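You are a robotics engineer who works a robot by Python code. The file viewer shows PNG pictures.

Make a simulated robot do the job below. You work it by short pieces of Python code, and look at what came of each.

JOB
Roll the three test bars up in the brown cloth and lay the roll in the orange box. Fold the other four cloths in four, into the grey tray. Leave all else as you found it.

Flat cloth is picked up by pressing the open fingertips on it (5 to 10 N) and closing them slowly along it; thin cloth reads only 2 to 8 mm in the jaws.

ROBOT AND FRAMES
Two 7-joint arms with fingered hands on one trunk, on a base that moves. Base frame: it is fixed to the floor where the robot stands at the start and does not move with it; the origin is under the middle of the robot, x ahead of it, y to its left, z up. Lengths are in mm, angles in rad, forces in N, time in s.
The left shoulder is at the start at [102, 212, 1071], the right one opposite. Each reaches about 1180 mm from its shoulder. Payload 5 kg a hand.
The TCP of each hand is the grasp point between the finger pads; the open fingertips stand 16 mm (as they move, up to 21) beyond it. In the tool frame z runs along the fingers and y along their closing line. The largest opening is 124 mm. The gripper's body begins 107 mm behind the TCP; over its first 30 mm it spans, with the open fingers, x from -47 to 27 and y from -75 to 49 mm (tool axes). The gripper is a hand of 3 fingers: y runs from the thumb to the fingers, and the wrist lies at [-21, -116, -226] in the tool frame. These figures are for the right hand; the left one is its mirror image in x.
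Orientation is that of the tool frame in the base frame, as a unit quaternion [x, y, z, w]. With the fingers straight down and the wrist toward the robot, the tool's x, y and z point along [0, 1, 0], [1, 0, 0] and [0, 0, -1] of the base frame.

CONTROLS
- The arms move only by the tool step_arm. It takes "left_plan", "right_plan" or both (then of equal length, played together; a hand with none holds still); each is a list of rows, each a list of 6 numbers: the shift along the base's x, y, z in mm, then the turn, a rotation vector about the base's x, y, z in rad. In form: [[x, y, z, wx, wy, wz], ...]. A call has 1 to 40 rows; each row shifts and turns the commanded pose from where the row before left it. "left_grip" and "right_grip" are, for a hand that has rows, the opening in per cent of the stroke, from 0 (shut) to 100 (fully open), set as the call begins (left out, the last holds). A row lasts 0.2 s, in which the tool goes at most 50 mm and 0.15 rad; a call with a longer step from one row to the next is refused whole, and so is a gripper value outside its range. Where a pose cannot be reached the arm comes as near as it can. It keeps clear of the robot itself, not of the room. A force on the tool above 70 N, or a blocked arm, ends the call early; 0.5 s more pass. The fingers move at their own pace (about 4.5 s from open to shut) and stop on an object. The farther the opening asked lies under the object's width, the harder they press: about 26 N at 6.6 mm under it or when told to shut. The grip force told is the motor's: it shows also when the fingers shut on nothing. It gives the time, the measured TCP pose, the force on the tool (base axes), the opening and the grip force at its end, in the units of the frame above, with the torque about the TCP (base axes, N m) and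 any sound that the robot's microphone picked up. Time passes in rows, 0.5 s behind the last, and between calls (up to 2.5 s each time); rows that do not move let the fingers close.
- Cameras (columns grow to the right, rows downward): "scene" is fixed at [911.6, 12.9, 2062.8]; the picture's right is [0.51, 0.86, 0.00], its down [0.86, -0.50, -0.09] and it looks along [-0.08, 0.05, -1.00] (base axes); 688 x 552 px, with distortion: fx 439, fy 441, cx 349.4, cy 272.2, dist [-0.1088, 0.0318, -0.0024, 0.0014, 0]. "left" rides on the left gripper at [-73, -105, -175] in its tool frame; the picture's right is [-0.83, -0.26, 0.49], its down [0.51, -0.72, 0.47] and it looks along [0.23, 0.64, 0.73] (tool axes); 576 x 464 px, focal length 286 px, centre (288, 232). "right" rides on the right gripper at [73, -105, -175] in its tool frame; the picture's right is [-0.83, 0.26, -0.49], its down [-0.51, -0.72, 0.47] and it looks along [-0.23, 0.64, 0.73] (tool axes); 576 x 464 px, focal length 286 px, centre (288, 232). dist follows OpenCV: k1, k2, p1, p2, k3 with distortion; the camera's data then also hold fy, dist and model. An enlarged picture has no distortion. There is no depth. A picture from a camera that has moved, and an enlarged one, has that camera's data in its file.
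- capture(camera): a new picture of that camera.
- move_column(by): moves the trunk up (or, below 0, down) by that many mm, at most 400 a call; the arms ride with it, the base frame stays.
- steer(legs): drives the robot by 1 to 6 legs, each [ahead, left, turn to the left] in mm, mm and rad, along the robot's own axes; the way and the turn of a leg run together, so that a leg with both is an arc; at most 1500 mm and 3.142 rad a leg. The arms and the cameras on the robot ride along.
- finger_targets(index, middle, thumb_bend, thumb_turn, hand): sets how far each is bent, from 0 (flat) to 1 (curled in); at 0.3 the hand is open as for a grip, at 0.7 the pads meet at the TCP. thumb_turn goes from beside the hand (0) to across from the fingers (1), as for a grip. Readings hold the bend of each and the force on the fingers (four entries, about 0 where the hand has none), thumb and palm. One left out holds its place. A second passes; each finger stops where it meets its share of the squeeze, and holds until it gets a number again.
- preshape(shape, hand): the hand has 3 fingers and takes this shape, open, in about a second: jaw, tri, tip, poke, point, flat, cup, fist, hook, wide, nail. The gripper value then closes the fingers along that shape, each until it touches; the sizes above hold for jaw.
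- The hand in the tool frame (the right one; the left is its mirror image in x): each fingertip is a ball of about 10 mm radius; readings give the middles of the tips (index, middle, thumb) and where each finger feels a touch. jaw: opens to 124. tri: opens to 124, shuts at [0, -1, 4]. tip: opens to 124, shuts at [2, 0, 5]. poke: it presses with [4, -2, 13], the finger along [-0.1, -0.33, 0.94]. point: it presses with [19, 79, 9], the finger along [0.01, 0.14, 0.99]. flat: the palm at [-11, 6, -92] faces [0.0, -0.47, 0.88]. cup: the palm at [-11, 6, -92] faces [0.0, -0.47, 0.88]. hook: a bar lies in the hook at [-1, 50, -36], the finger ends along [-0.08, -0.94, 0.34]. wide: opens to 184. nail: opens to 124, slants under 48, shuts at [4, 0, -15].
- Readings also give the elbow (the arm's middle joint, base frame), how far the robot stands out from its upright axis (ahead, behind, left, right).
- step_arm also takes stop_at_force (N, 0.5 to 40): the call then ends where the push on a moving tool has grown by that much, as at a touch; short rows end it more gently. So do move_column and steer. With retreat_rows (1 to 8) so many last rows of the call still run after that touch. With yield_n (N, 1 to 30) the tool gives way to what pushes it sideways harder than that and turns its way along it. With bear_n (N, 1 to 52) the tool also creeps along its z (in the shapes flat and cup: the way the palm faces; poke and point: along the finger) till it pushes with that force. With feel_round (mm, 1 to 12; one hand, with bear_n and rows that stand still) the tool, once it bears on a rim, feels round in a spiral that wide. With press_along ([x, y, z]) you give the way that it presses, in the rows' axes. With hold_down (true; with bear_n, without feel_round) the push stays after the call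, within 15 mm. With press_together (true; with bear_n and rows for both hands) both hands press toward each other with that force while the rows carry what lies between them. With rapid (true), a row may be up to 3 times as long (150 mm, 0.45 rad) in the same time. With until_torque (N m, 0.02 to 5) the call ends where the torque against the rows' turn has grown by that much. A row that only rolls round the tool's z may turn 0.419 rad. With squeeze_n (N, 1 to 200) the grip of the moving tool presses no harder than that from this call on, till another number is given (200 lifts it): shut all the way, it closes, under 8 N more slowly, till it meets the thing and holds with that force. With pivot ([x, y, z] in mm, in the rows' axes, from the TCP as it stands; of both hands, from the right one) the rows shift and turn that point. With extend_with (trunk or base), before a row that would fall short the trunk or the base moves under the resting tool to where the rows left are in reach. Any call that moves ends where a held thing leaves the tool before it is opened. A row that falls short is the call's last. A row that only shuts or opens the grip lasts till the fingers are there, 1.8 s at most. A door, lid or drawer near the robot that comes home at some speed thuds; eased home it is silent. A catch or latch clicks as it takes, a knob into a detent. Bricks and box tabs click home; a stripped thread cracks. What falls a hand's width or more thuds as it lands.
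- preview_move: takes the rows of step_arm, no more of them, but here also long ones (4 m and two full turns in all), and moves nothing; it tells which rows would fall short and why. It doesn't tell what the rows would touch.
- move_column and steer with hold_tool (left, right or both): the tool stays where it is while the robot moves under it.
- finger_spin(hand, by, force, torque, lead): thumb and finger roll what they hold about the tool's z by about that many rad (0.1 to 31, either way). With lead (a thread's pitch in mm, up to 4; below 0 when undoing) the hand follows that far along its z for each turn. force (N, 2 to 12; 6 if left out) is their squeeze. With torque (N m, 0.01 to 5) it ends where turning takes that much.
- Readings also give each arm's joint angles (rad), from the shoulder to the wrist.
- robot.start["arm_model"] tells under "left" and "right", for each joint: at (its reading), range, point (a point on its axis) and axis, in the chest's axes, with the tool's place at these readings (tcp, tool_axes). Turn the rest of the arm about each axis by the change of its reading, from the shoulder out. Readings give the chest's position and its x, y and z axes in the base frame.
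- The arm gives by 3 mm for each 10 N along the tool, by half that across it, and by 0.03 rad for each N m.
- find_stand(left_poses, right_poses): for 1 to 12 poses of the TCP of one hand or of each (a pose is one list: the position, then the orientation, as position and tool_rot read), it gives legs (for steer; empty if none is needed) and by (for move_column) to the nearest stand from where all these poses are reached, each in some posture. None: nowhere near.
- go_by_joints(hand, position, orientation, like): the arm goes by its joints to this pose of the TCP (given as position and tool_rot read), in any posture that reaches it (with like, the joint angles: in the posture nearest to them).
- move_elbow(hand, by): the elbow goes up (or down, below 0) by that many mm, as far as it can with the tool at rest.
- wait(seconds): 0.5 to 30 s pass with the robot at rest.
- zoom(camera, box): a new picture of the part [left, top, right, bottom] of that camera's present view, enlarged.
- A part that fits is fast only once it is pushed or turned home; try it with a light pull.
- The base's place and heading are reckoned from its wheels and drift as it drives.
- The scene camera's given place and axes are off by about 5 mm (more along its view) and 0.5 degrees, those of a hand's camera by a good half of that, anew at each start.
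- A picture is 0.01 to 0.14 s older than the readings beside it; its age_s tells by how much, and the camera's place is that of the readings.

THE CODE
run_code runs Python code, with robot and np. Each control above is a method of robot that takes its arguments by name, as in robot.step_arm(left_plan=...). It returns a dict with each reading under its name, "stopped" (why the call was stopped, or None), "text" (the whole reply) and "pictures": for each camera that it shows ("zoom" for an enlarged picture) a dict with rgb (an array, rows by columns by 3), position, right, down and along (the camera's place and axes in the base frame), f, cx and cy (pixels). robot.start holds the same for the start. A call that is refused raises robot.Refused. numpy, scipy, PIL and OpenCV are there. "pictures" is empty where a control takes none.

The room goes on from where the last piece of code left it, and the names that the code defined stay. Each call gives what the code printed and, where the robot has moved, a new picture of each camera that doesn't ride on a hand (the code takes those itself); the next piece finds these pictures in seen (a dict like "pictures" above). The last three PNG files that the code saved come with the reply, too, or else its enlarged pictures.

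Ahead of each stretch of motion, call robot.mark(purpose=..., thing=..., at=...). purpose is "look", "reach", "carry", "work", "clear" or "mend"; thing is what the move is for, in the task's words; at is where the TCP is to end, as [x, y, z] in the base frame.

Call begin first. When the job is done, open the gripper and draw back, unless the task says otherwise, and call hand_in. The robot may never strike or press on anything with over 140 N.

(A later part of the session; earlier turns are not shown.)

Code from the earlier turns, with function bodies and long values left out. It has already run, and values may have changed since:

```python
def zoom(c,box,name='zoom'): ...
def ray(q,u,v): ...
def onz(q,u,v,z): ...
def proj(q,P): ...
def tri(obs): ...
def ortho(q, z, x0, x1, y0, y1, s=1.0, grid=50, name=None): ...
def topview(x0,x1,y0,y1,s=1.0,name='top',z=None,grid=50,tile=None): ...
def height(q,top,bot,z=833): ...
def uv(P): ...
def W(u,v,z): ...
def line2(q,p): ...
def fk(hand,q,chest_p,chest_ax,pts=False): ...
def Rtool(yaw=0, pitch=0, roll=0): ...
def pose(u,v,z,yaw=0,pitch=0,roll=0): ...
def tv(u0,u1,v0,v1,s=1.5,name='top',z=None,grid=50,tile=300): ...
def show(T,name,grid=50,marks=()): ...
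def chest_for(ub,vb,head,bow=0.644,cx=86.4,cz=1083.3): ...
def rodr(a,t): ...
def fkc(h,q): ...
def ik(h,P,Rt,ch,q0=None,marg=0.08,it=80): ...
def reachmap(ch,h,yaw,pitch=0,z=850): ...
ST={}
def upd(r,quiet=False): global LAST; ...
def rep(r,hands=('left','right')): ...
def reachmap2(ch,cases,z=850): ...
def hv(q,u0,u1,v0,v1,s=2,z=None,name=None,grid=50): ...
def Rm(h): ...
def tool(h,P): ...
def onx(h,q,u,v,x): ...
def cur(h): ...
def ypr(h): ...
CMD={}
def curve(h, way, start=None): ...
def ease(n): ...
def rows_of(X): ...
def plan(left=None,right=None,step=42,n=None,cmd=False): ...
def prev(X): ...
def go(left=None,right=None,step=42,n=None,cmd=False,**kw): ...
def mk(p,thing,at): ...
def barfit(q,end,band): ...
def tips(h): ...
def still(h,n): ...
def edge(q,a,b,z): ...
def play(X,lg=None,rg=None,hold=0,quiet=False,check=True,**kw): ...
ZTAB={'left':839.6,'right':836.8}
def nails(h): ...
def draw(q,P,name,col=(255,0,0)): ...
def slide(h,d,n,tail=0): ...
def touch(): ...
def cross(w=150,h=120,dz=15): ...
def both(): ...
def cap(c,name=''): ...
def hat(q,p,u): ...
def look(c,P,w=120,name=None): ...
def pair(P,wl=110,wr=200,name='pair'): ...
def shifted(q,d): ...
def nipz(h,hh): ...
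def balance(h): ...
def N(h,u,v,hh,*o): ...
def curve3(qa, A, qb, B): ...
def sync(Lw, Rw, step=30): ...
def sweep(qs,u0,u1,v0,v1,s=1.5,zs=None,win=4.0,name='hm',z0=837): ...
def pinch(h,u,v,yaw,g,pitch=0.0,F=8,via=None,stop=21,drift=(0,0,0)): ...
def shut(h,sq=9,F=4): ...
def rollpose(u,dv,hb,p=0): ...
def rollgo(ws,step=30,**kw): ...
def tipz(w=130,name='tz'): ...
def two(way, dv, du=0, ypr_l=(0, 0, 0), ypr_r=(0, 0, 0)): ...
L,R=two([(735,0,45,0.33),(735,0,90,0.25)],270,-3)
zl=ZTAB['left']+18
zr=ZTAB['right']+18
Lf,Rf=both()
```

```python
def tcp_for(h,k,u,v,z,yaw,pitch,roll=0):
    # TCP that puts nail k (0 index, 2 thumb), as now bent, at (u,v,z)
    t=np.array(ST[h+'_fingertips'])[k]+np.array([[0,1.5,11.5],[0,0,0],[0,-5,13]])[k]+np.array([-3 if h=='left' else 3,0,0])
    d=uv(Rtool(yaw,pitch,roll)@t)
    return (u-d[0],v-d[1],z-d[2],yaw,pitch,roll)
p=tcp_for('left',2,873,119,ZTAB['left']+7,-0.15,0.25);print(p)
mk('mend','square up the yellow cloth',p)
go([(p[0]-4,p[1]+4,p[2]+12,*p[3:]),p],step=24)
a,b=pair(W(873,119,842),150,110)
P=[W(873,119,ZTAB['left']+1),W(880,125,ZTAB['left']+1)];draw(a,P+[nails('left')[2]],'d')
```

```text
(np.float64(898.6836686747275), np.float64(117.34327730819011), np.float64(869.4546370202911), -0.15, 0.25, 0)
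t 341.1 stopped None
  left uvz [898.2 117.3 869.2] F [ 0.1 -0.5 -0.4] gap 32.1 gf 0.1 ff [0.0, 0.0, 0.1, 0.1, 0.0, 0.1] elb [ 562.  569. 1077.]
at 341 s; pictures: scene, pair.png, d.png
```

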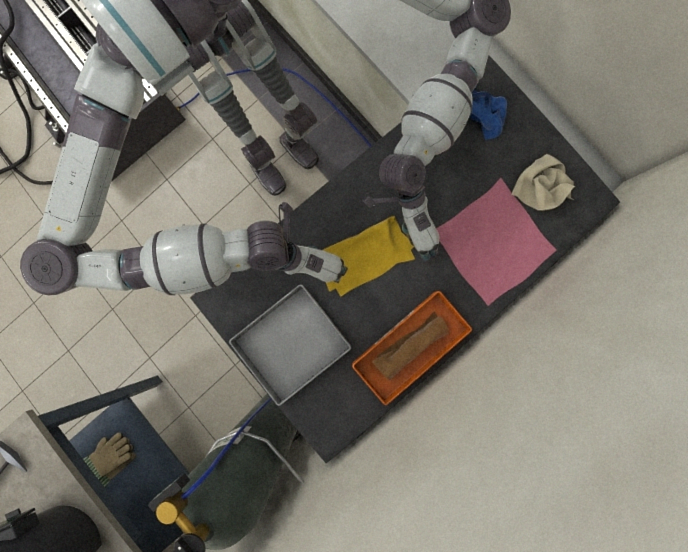

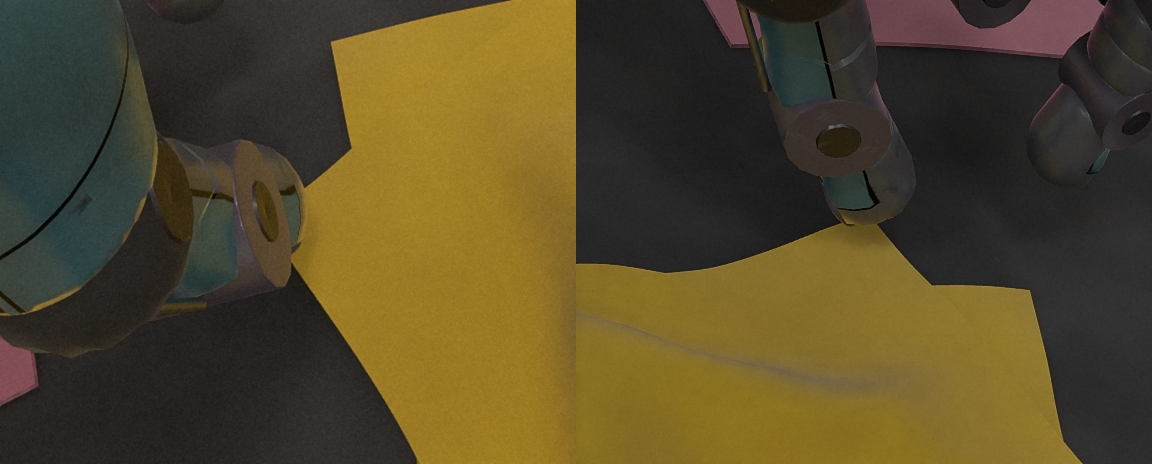

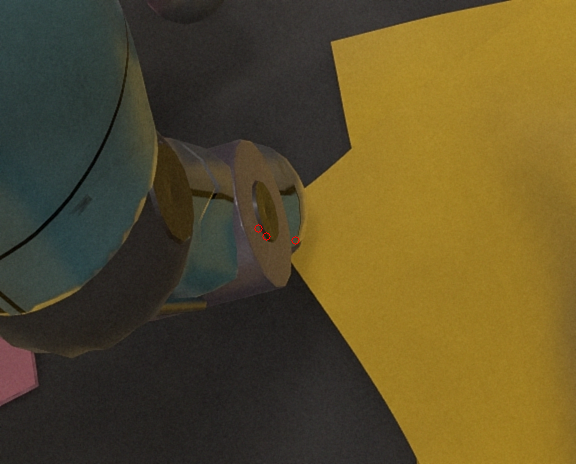

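```python
go([(p[0],p[1]-1.5,p[2]-6,*p[3:])],step=24,quiet=True)
play({'left':still('left',3)},bear_n=3,press_along=[0,0,-1])
CMD['left']=np.r_[cur('left')[0],ypr('left')]
play({'left':slide('left',[31,-12,0],6)},bear_n=3,press_along=[0,0,-1])
a,b=pair(W(873,110,842),300,200);tv(660,1000,-180,180,2,'top',z=842,grid=25)
```

```text
t 342.7 stopped None
  left uvz [898.5 115.3 862.2] F [-0.8  0.   4.4] gap 30.2 gf 0.1 ff [0.0, 0.1, 0.0, 0.0, 1.3, 0.0] elb [ 560.  569. 1072.]
t 344.4 stopped None
  left uvz [929.4 103.1 862.7] F [-0.4 -0.   1.8] gap 29.4 gf 0.0 ff [0.0, 0.0, 0.1, 0.0, 0.0, 0.0] elb [ 574.  549. 1070.]
at 345 s; pictures: scene, pair.png, top.png
```

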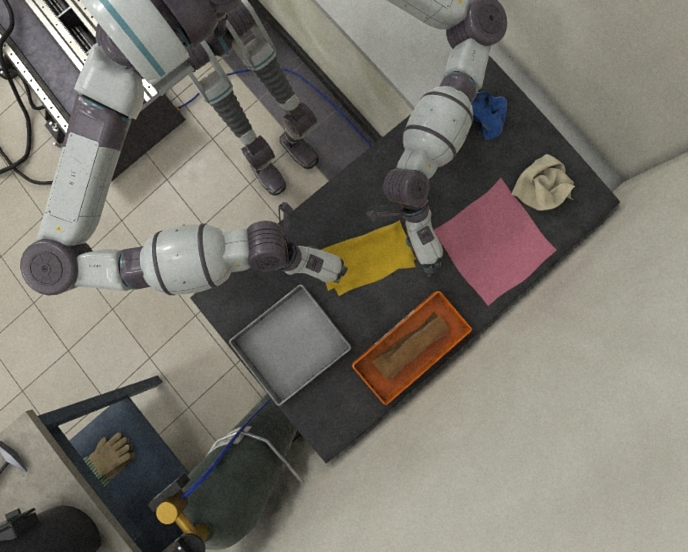

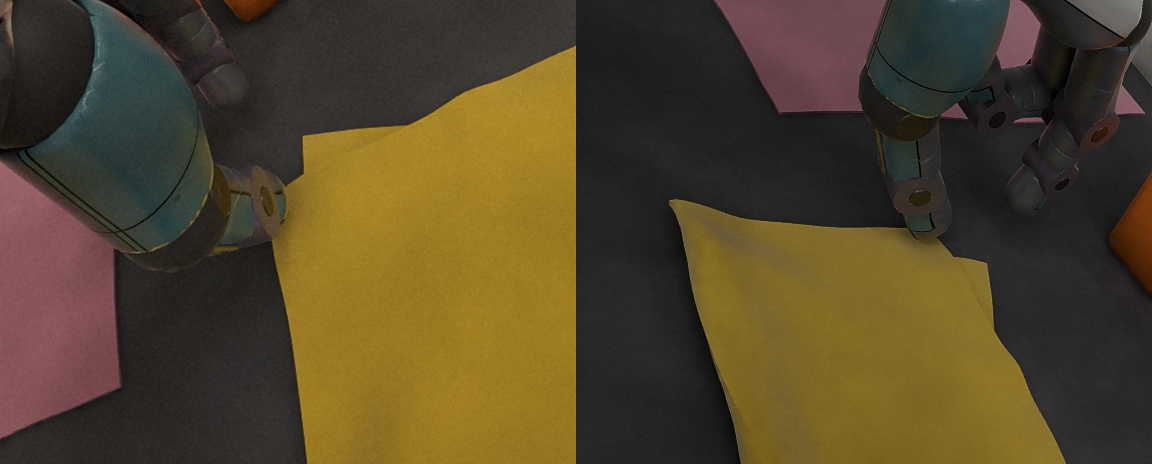

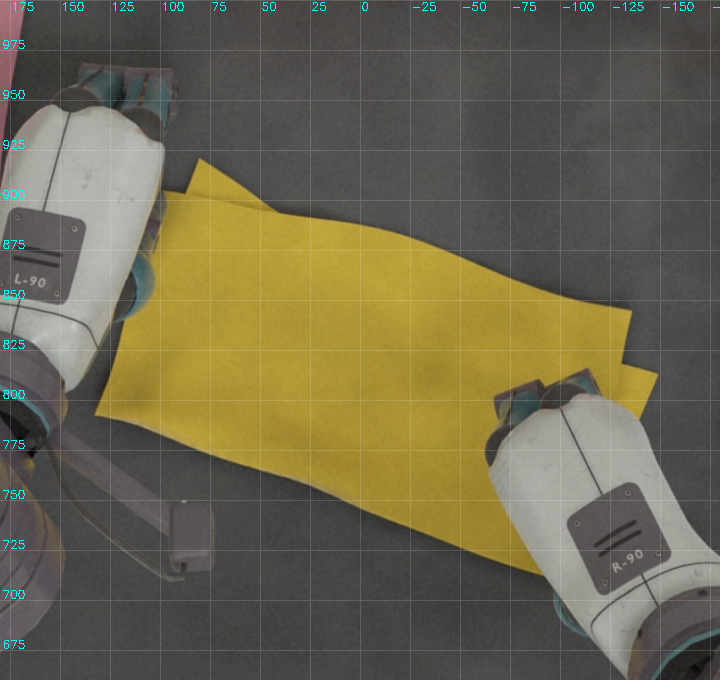

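```python
mk('reach','yellow cloth',(823,2,856))
go([(929,112,885,-0.2,0.22,0),(905,215,940,-0.9,0.1,0)],[(800,-45,915,0.95,0,0),(823,2,890,1.22,0,0)],step=36,lg=51,rg=51)
Lf,Rf=both()
A=hv(Rf,660,980,-180,180,2,z=ZTAB['right']+3,name='hr',grid=25);B=hv(Lf,660,980,-180,180,2,z=ZTAB['left']+3,name='hl',grid=25)
print(uv(nails('right')[0]),uv(nails('right')[2]))
```

```text
t 346.8 stopped None
  left uvz [906.  214.9 938.3] F [ 0.1 -0.3 -1. ] gap 48.9 gf 0.1 ff [0.0, 0.1, 0.0, 0.0, 0.1, 0.1] elb [ 524.  651. 1179.]
  right uvz [822.9   1.3 889.8] F [ 0.  -0.4  0.2] gap 51.0 gf 0.0 ff [0.0, 0.0, 0.0, 0.1, 0.0, 0.1] elb [ 540. -468. 1149.]
[833.77   35.576 873.222] [808.562 -37.305 872.997]
at 347 s; pictures: scene, both.png, hr.png, hl.png
```

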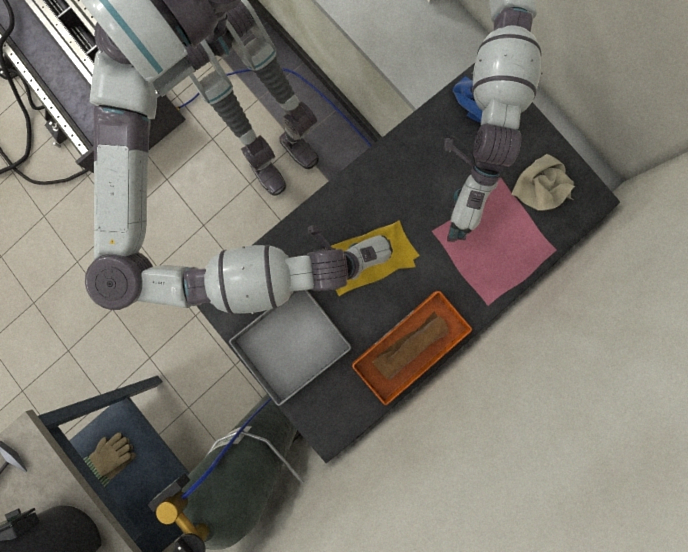

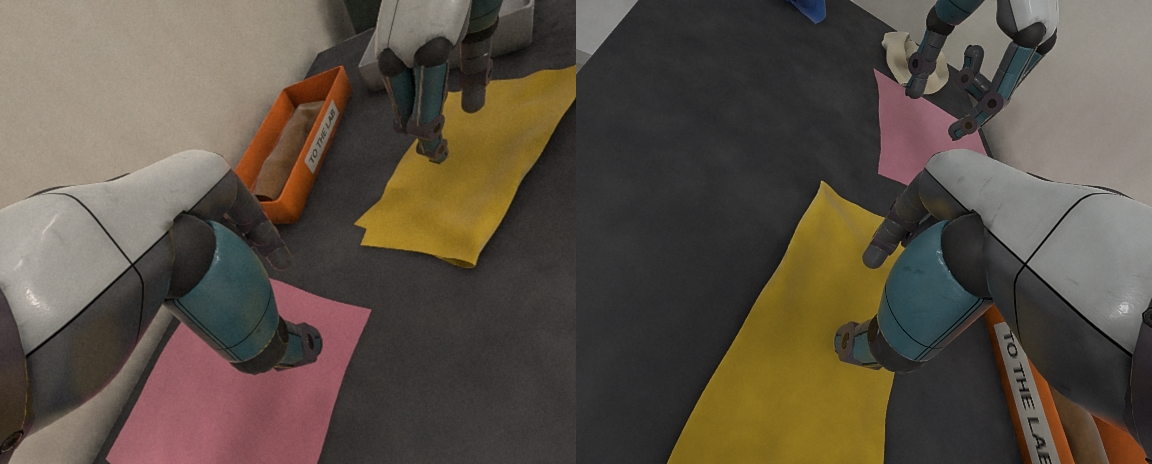

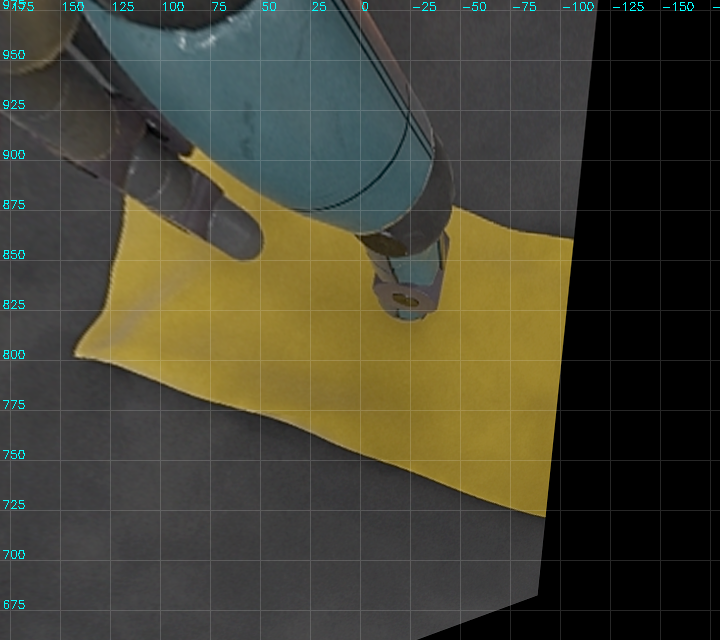

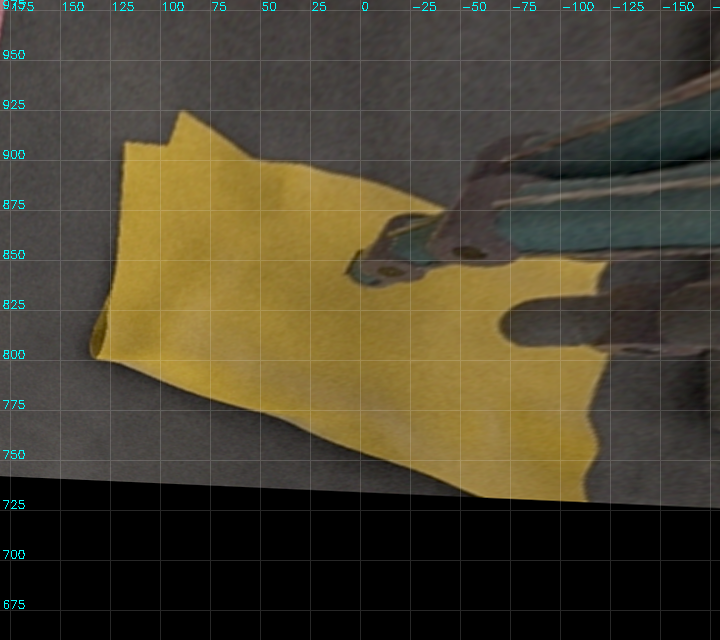

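```python
pinch('right',823,2,1.22,51,F=8,stop=23)
a,b=pair(W(820,0,850),200,330);tv(660,1000,-180,180,2,'top',z=842,grid=25)
```

```text
pressed [0.4, -0.6, 8.5] [1.4, 0.1, 0.0, 0.1, 1.5, 0.1]
t 351.4 stopped None
  right uvz [823.4   3.  853.4] F [-0.1 -0.5  9.2] gap 15.1 gf 0.7 ff [1.1, 0.1, 0.1, 0.1, 4.3, 0.0] elb [ 539. -465. 1135.]
at 351 s; pictures: scene, pair.png, top.png
```

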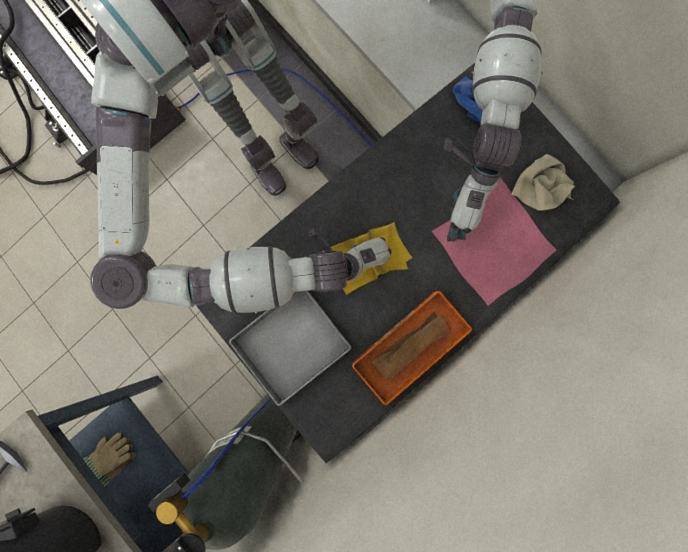

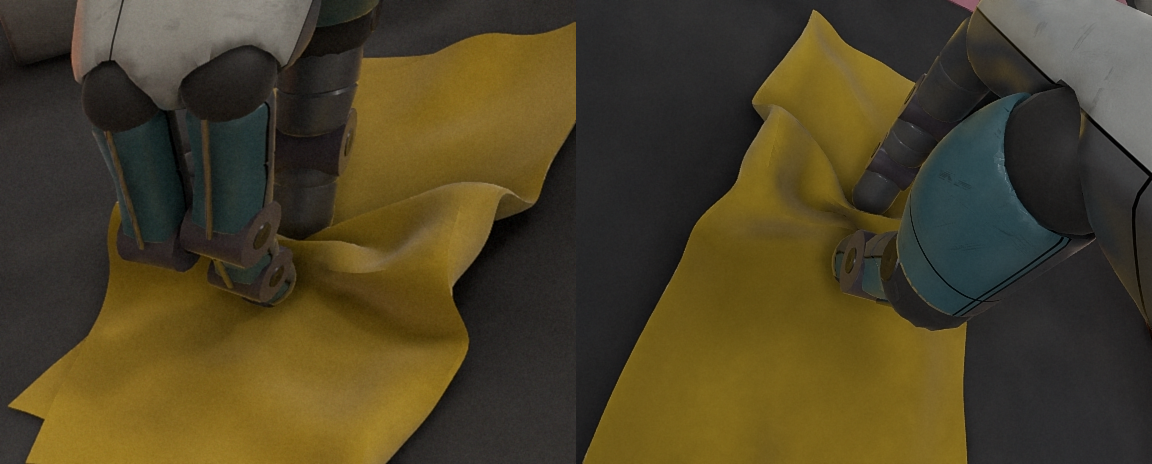

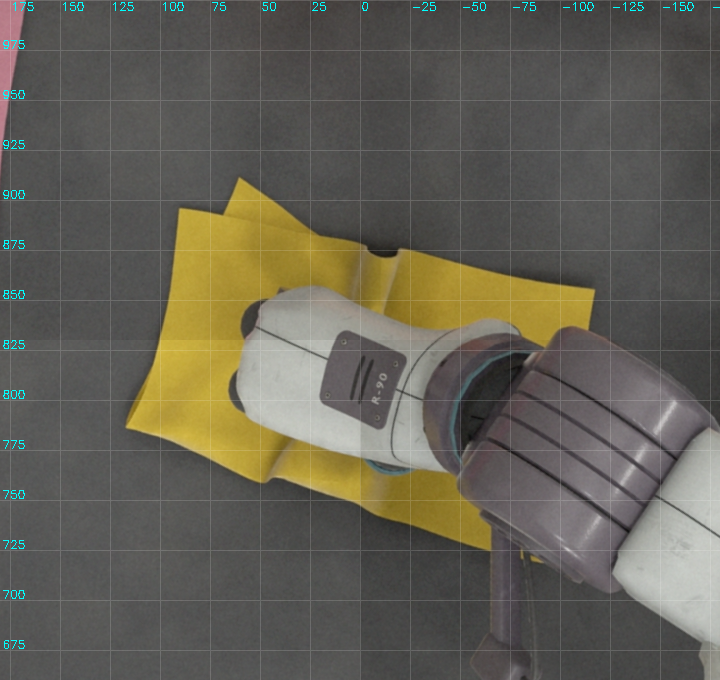

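```python
shut('right',9,4)
a,b=pair(W(820,0,850),150,200,name='p0')
if ST['right_grip_force']>7:
    mk('work','fold the yellow cloth in four',(835,-30,1000))
    go(right=[(823,2,900,1.22,0,0),(826,-6,960,1.25,0,0),(835,-30,1000,1.35,0,0)],step=30)
    both();a,b=pair(W(835,-30,930),260,400)
```

```text
t 353.0 stopped None
  right uvz [823.7   3.1 852.8] F [ 0.4 -0.9  5.1] gap 9.7 gf 9.1 ff [0.0, 0.0, 0.1, 0.0, 0.8, 0.1] elb [ 539. -464. 1134.]
   tips [[3.0, 8.9, 4.4], [-11.4, -2.9, -70.7], [0.9, -12.3, 2.1]]
t 355.0 stopped None
  right uvz [834.5 -30.1 997.8] F [ 0.3 -0.6 -0.6] gap 9.7 gf 9.1 ff [0.0, 0.0, 0.0, 0.0, 0.0, 0.0] elb [ 540. -482. 1194.]
at 356 s; pictures: scene, p0.png, both.png, pair.png
```

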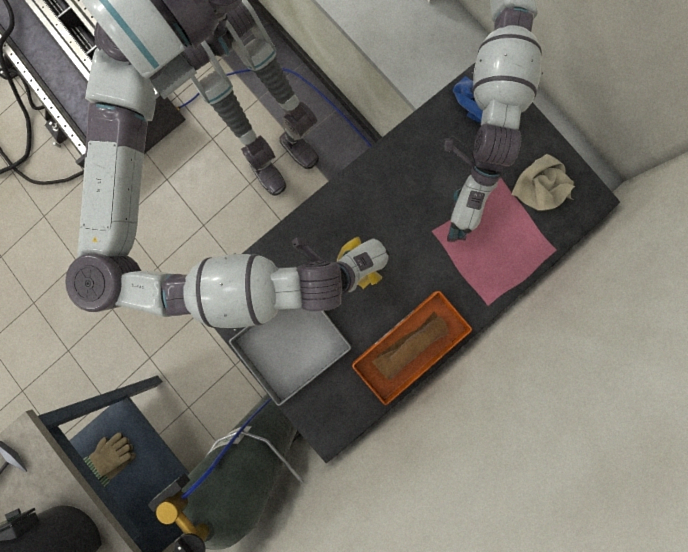

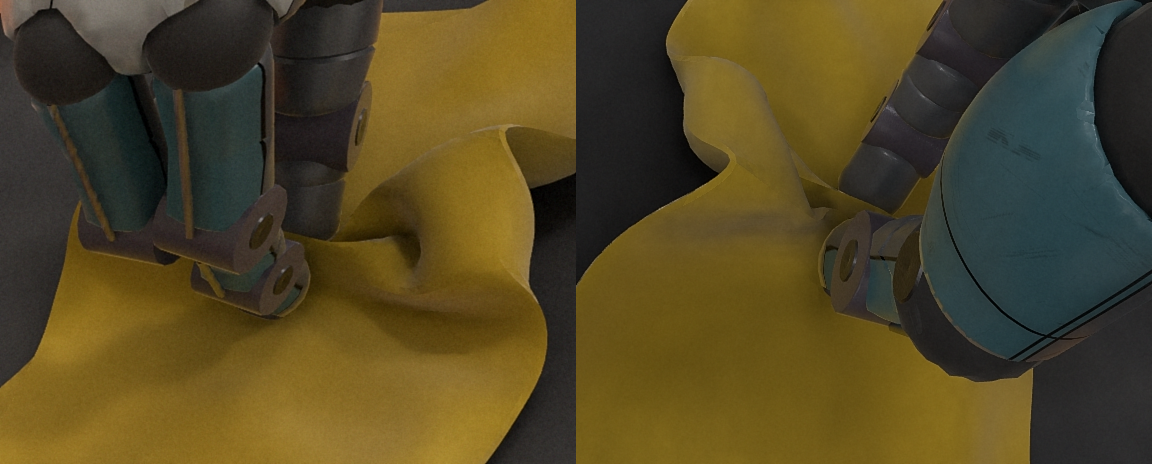

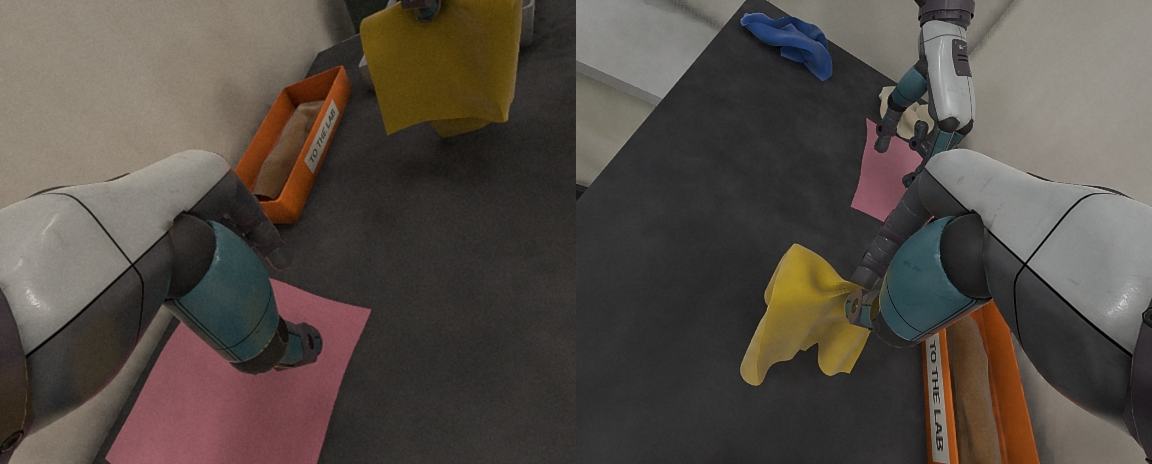

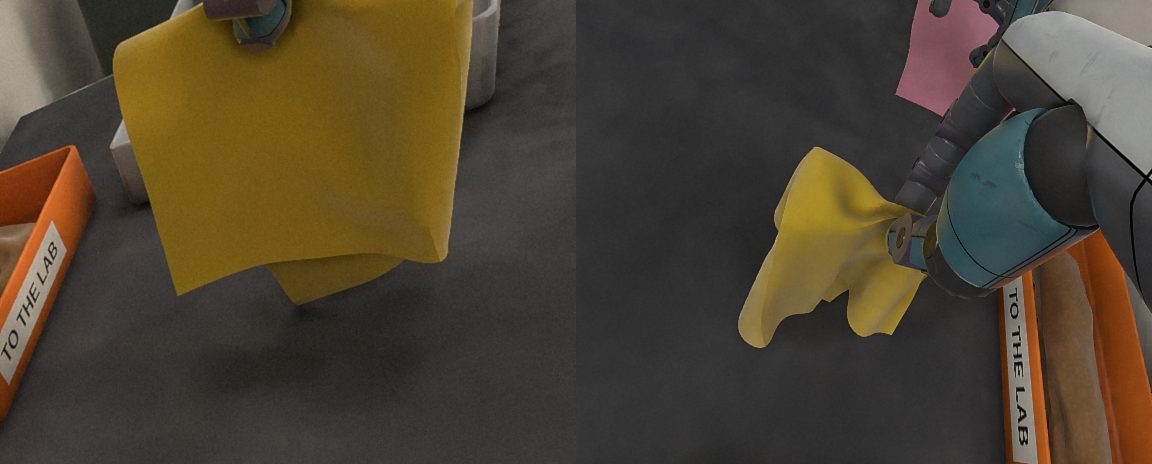

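```python
zr=zoom('right',[140,220,380,413],'zr')
S=tv(700,1020,-490,80,1.9,'top',z=888,grid=25)
Lq=cap('left',None);Rq=cap('right',None)
for nm,px in dict(a=(388,134),b=(506,121),c=(442,137),d=(360,23)).items():
    o,d=ray(Lq,*px)
    # intersect with vertical plane through the TCP
    n=Rm('right')[:,1];P=o+d*(n@(np.array(ST['right_position'])+10*n-o))/(n@d);print(nm,uv(P).round())
```

```text
a [905. -36. 862.]
b [784.  -8. 873.]
c [842. -22. 855.]
d [892. -33. 996.]
at 357 s; pictures: zr.png, top.png
```

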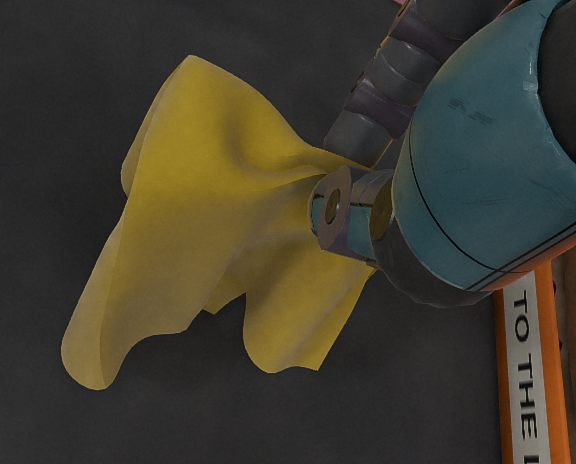

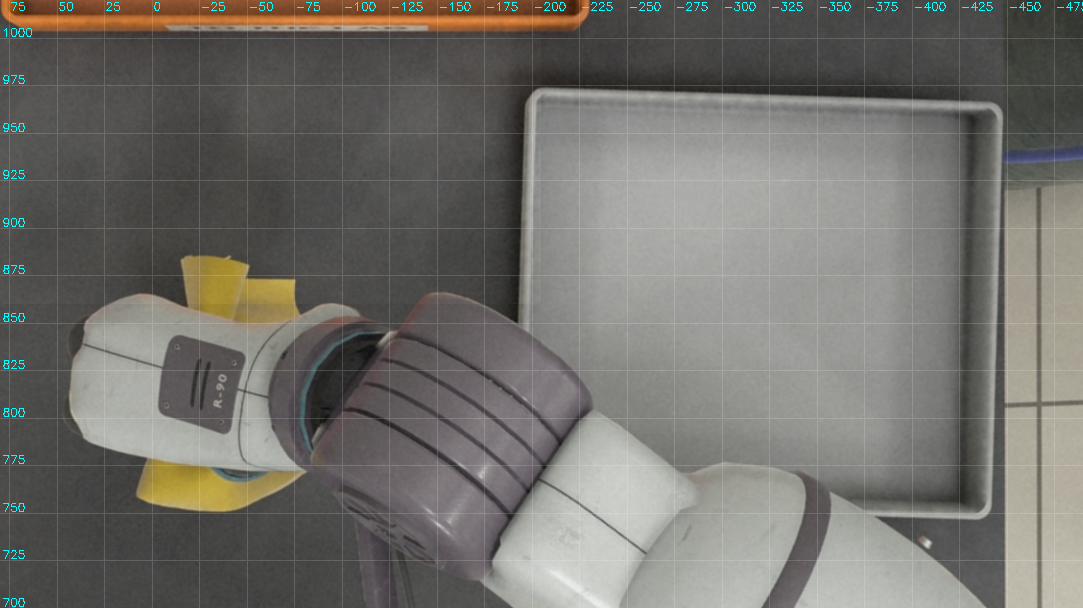

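```python
zt=ZTAB['right']+3
mk('carry','yellow cloth into the grey tray',(872,-250,zt+28))
go(right=[(850,-110,1045,1.45,0,0),(872,-320,1048,1.55,0,0),(872,-370,1020,1.55,0,0),(872,-370,zt+150,1.55,0,0)],step=42)
zr=cap('right','r');tv(700,1020,-490,-150,1.9,'top',z=888,grid=25)
```

```text
t 359.9 stopped None
  right uvz [ 872.3 -370.8  990.1] F [ 0.1 -0.5 -0.2] gap 9.7 gf 8.8 ff [0.0, 0.0, 0.0, 0.0, 0.0, 0.0] elb [ 454. -546. 1204.]
at 361 s; pictures: scene, r.png, top.png
```

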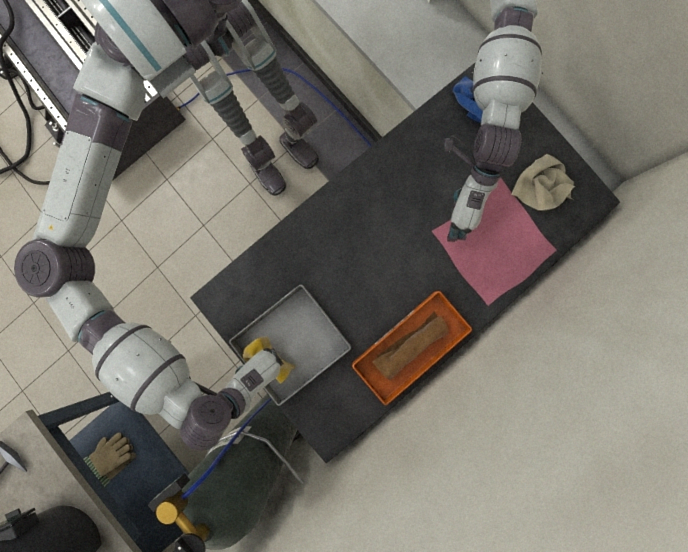

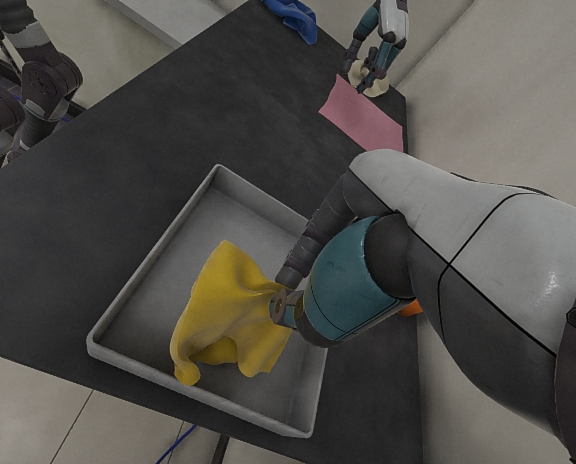

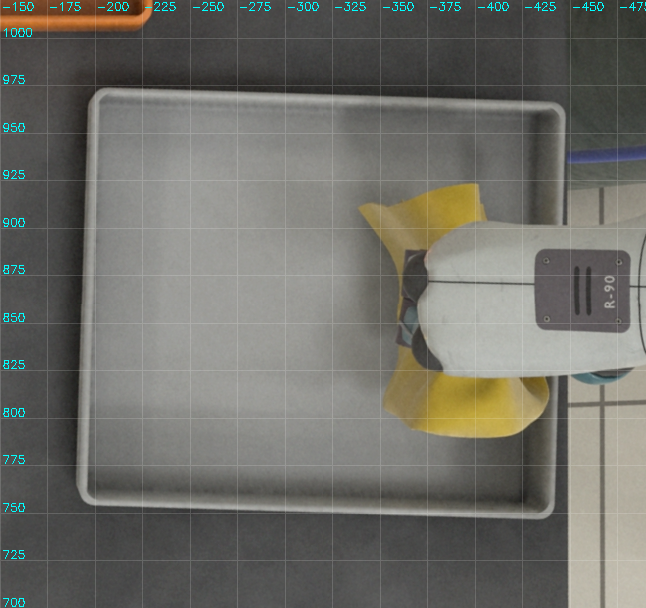

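```python
go(right=[(872,-352,zt+142,1.55,-0.02,0),(872,-325,zt+112,1.55,-0.08,0),(872,-298,zt+82,1.55,-0.14,0)],step=20)
zr=zoom('right',[100,170,400,411],'r');tv(700,1020,-490,-150,1.9,'top',z=850,grid=25)
a=look('left',W(872,-320,870),120,'l')
```

```text
t 362.6 stopped None
  right uvz [ 872.1 -297.2  921.2] F [ 0.1 -0.5 -0.6] gap 9.7 gf 9.6 ff [0.0, 0.0, 0.1, 0.0, 0.0, 0.0] elb [ 474. -530. 1185.]
at 363 s; pictures: scene, r.png, top.png, l.png
```

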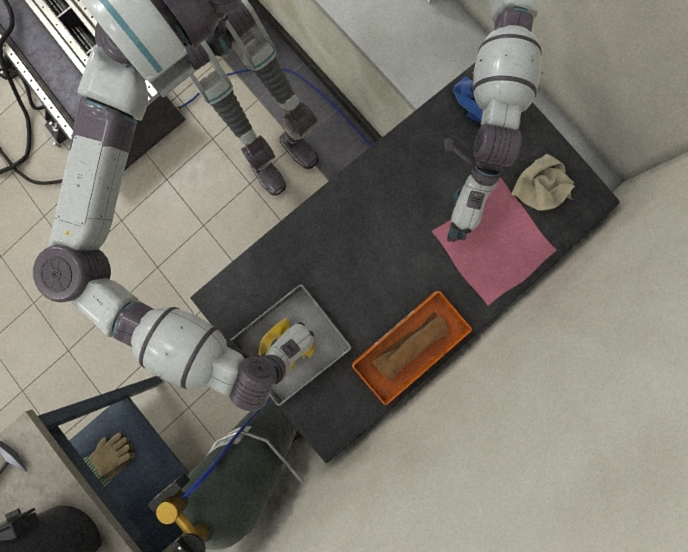

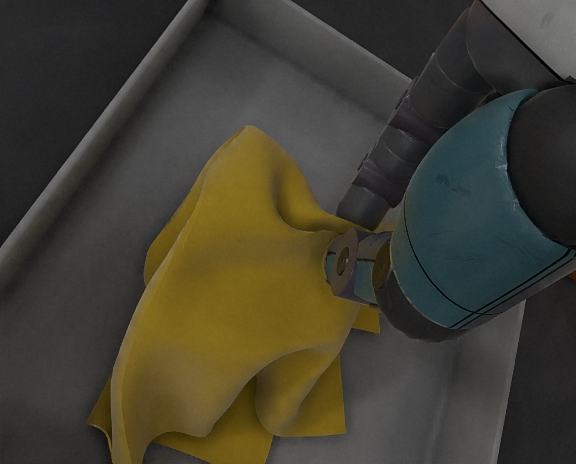

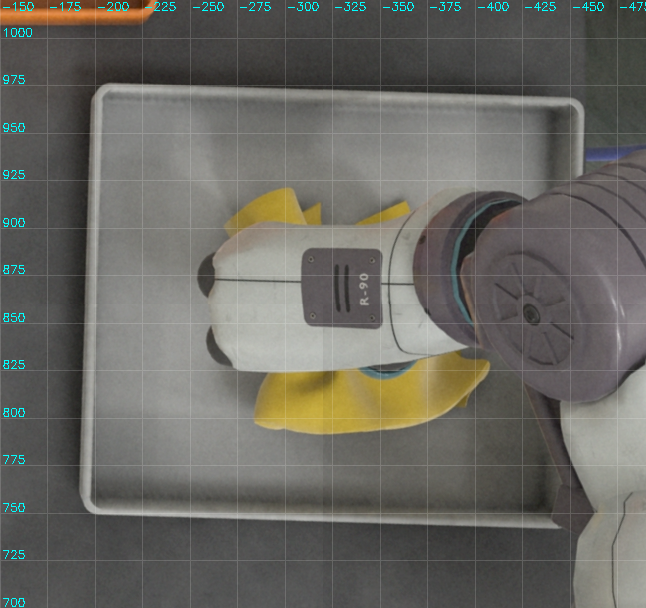

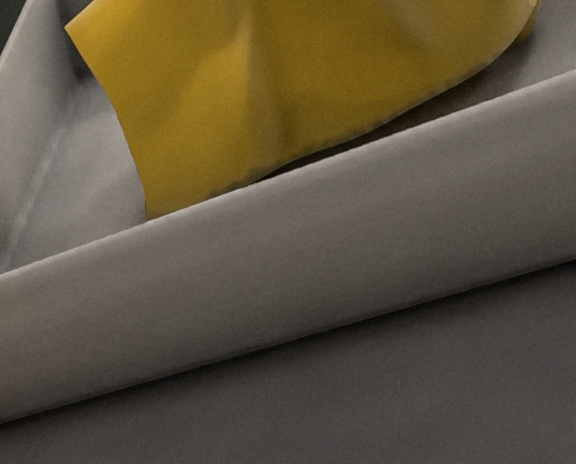

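```python
go(right=[(872,-272,zt+56,1.55,-0.18,0),(872,-250,zt+32,1.55,-0.2,0)],step=18,stop_at_force=3)
zr=zoom('right',[100,170,440,444],'r');tv(700,1020,-490,-150,1.9,'top',z=850,grid=25)
a=look('left',W(872,-290,870),120,'l')
```

```text
t 365.8 stopped None
  right uvz [ 872.1 -250.6  871.8] F [-0.1 -0.8 -0.3] gap 9.7 gf 9.1 ff [0.0, 0.1, 0.0, 0.1, 0.1, 0.0] elb [ 495. -512. 1168.]
at 366 s; pictures: scene, r.png, top.png, l.png
```

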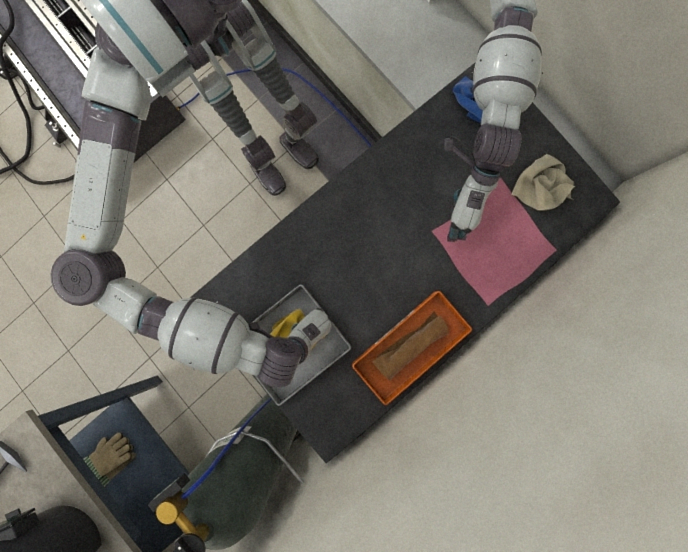

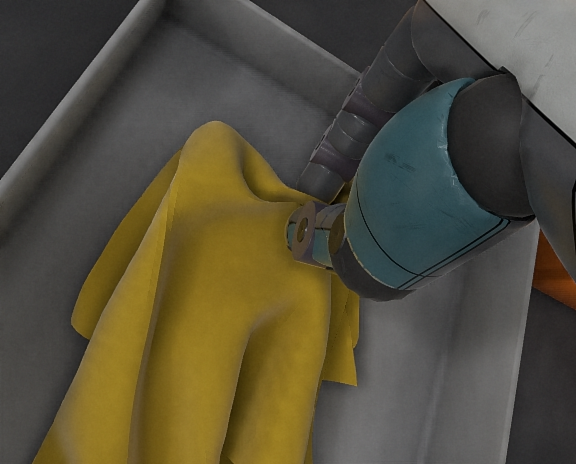

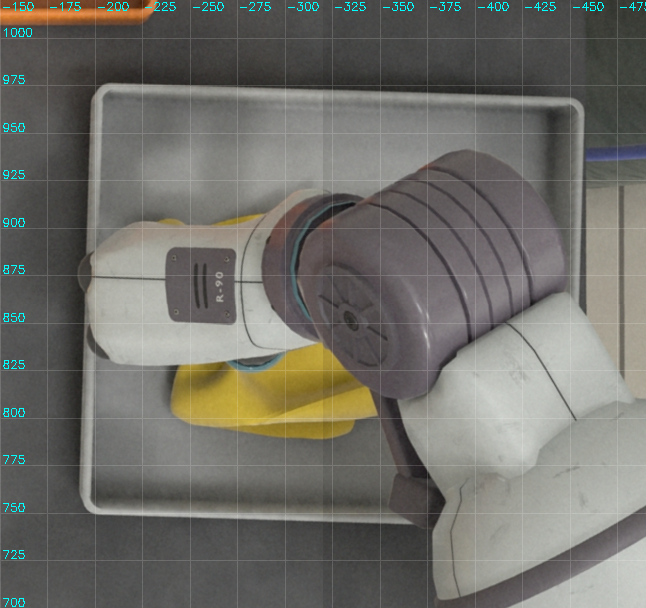

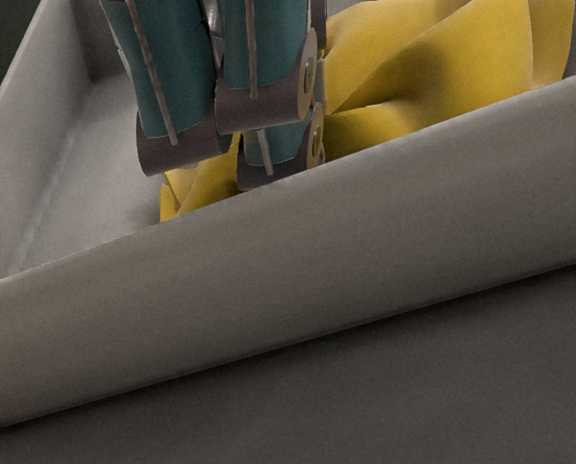

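```python
cap('right','r0')
mk('clear','yellow cloth',(860,-150,960))
play({'right':slide('right',[0,-4,4],3,2)},rg=30)
go(right=[(872,-256,zt+70,1.55,-0.15,0),(890,-240,zt+115,1.0,-0.05,0),(900,-150,zt+130,0.3,0,0)],step=36,rg=40)
cap('right','r');tv(700,1020,-490,-150,2.2,'top',z=850,grid=25)
```

```text
t 367.1 stopped None
  right uvz [ 871.8 -254.6  875.8] F [-0.1 -0.5 -0.6] gap 31.3 gf 0.0 ff [0.0, 0.0, 0.0, 0.0, 0.1, 0.0] elb [ 494. -514. 1169.]
t 370.4 stopped None
  right uvz [ 900.5 -150.   970.2] F [ 0.2 -0.6 -0.4] gap 39.4 gf 0.1 ff [0.0, 0.0, 0.1, 0.1, 0.1, 0.0] elb [ 488. -522. 1195.]
at 370 s; pictures: scene, r0.png, r.png, top.png
```

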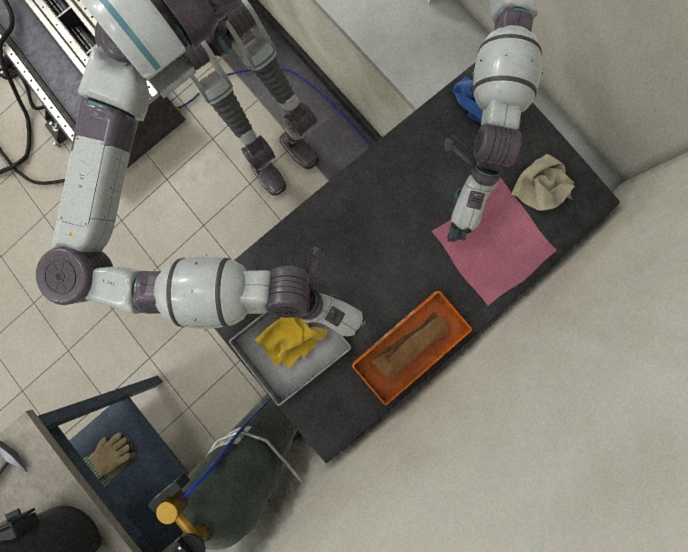

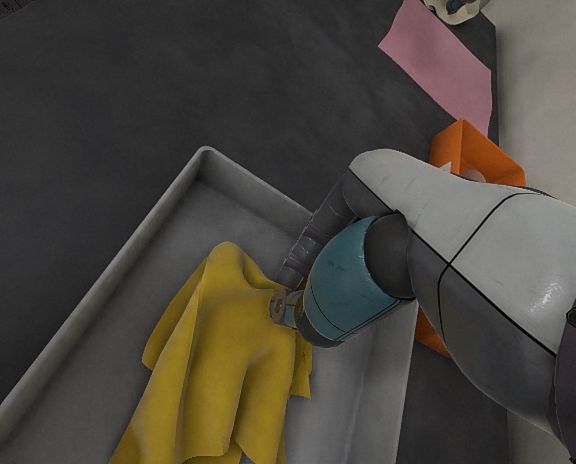

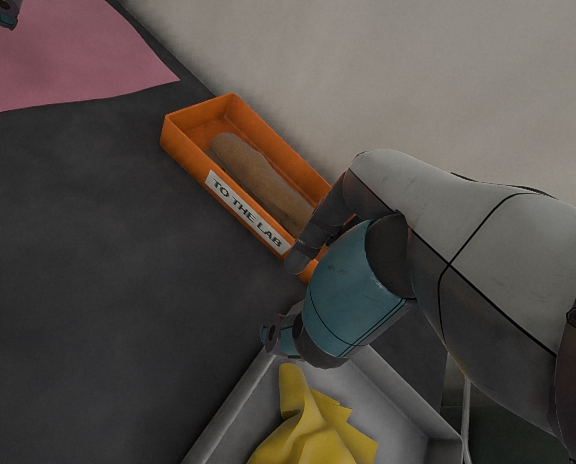

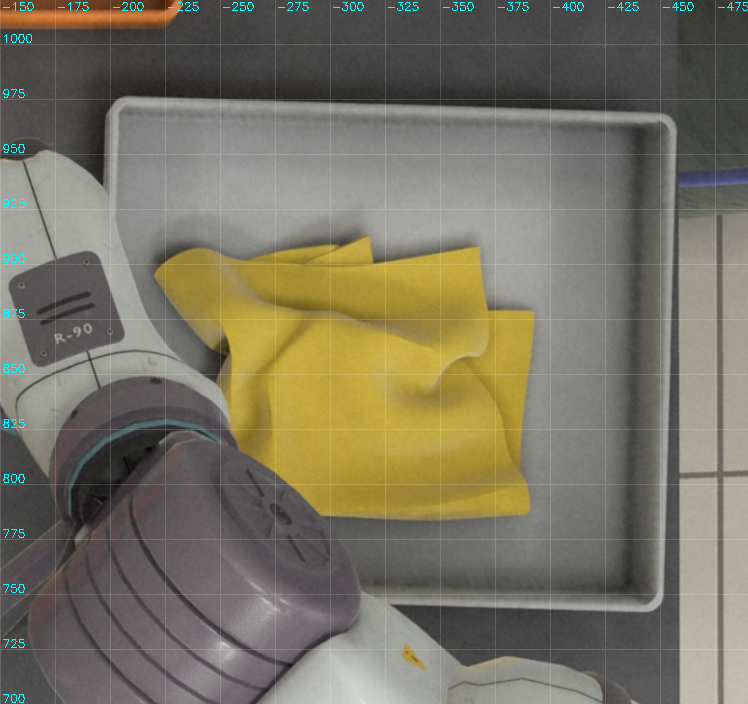

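```python
mk('mend','yellow cloth, folded badly',(909,-326,860))
go(right=[(905,-250,965,1.0,0,0),(909,-326,905,1.7,0,0)],step=40,rg=29)
Rf=cap('right','r');A=hv(Rf,760,980,-440,-200,3,z=ZTAB['right']+6,name='hr',grid=25)
print(uv(nails('right')[0]),uv(nails('right')[2]))
```

```text
t 373.8 stopped None
  right uvz [ 908.7 -325.9  904.4] F [ 0.1 -0.3 -0.2] gap 30.0 gf 0.0 ff [0.0, 0.1, 0.1, 0.1, 0.1, 0.0] elb [ 507. -502. 1166.]
[ 903.235 -300.497  887.877] [ 913.237 -356.274  888.399]
at 374 s; pictures: scene, r.png, hr.png
```

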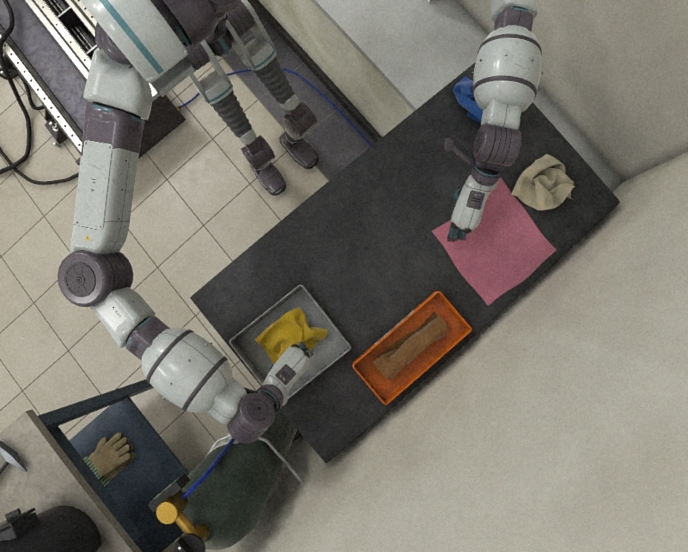

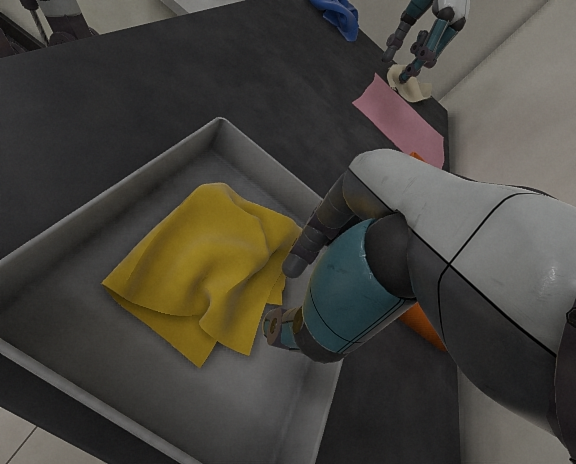

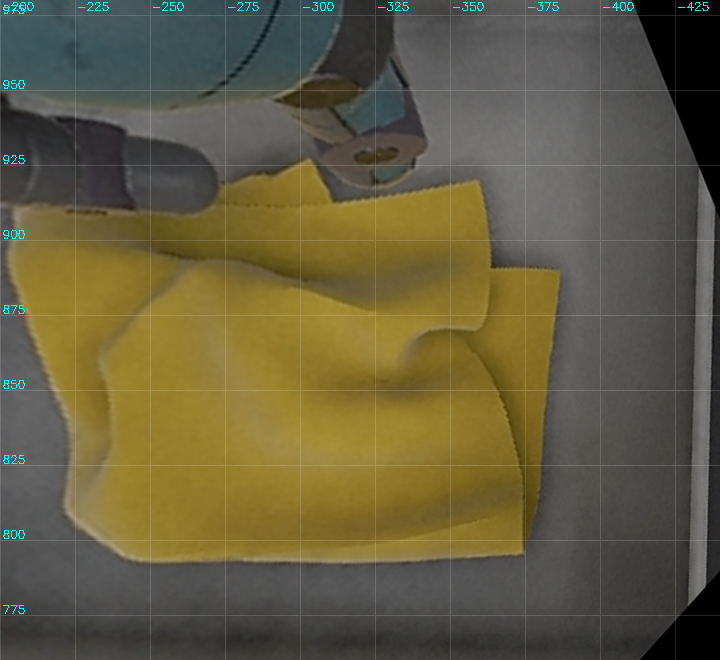

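```python
def ydir(yaw): return np.array([np.cos(yaw),np.sin(yaw),0])
def pinch2(h,u,v,yaw,g,dz=0,F=8,via=None,stop=19,drift=0,roll=0,pitch=0):
    z=ZTAB[h]+16+dz;k='lg' if h=='left' else 'rg'
    go(**{h:(via or [])+[(u,v,z+18,yaw,pitch,roll),(u,v,z,yaw,pitch,roll)]},step=24,quiet=True,**({k:g} if g else {}))
    play({h:still(h,2)},bear_n=F,quiet=True,press_along=[0,0,-1]);print('pressed',ST[h+'_ft_force'],ST[h+'_finger forces'],cur(h)[0].round(1))
    CMD[h][2]=cur(h)[0][2]-F*0.3
    n=max(3,int(np.ceil((ST[h+'_finger_gap']-stop)/15/0.2))-2)
    play({h:slide(h,list(drift*ydir(yaw)),n)},bear_n=F,squeeze_n=7,press_along=[0,0,-1],**{k:stop})
pinch2('right',911,-323,1.7,None,dz=5,drift=8,stop=17)
a=look('right',np.array(ST['right_position']),200,'z0')
```

```text
pressed [1.3, -0.3, 5.2] [0.1, 0.1, 0.0, 0.0, 0.0, 0.0] [ 910.6 -322.5  858.8]
t 376.2 stopped None
  right uvz [ 910.3 -313.2  857.4] F [0.3 1.6 5. ] gap 21.3 gf 6.8 ff [0.0, 0.1, 0.0, 0.0, 0.1, 0.0] elb [ 514. -492. 1150.]
at 376 s; pictures: scene, z0.png
```

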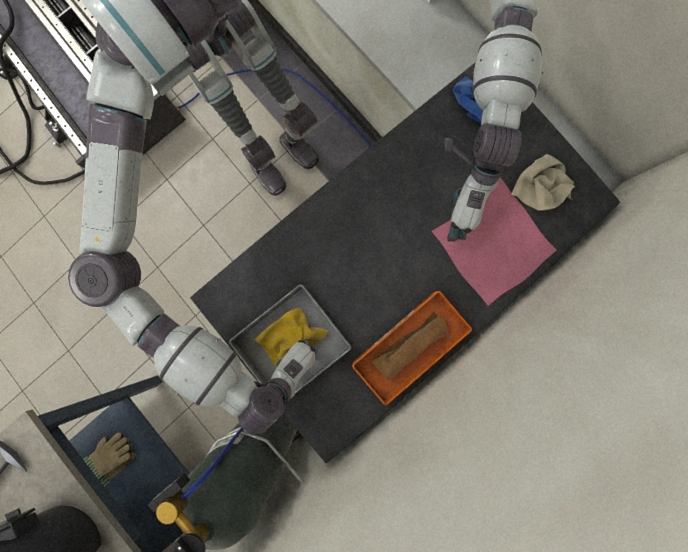

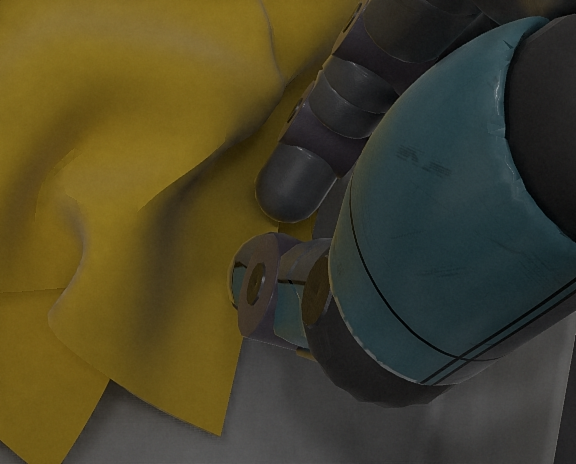

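```python
print([k for k in ST if 'right' in k])
for k in ST:
    if 'torque' in k: print(k,ST[k], Rm(k.split('_')[0]).T@np.array(ST[k]))
print(Rm('right').T@np.array(ST['right_ft_force']))
draw(a,[nails('right')[0],nails('right')[2]],'d')
```

```text
['right_position', 'right_tool_rot', 'right_ft_force', 'right_torque', 'right_finger_gap', 'right_grip_force', 'right_shape', 'right_bend', 'right_finger forces', 'right_fingertips', 'right_joint angles', 'right_elbow', "right joints allow a turn about the tool's z of", 'right_mean force', 'right_touch', 'stopped in row 4 (right hand)']
left_torque [0.03, -0.01, 0.02] [ 0.012  0.031 -0.017]
right_torque [0.2, 0.04, -0.05] [-0.203 -0.022  0.05 ]
[-0.489  1.535 -4.996]
at 376 s; pictures: d.png
```

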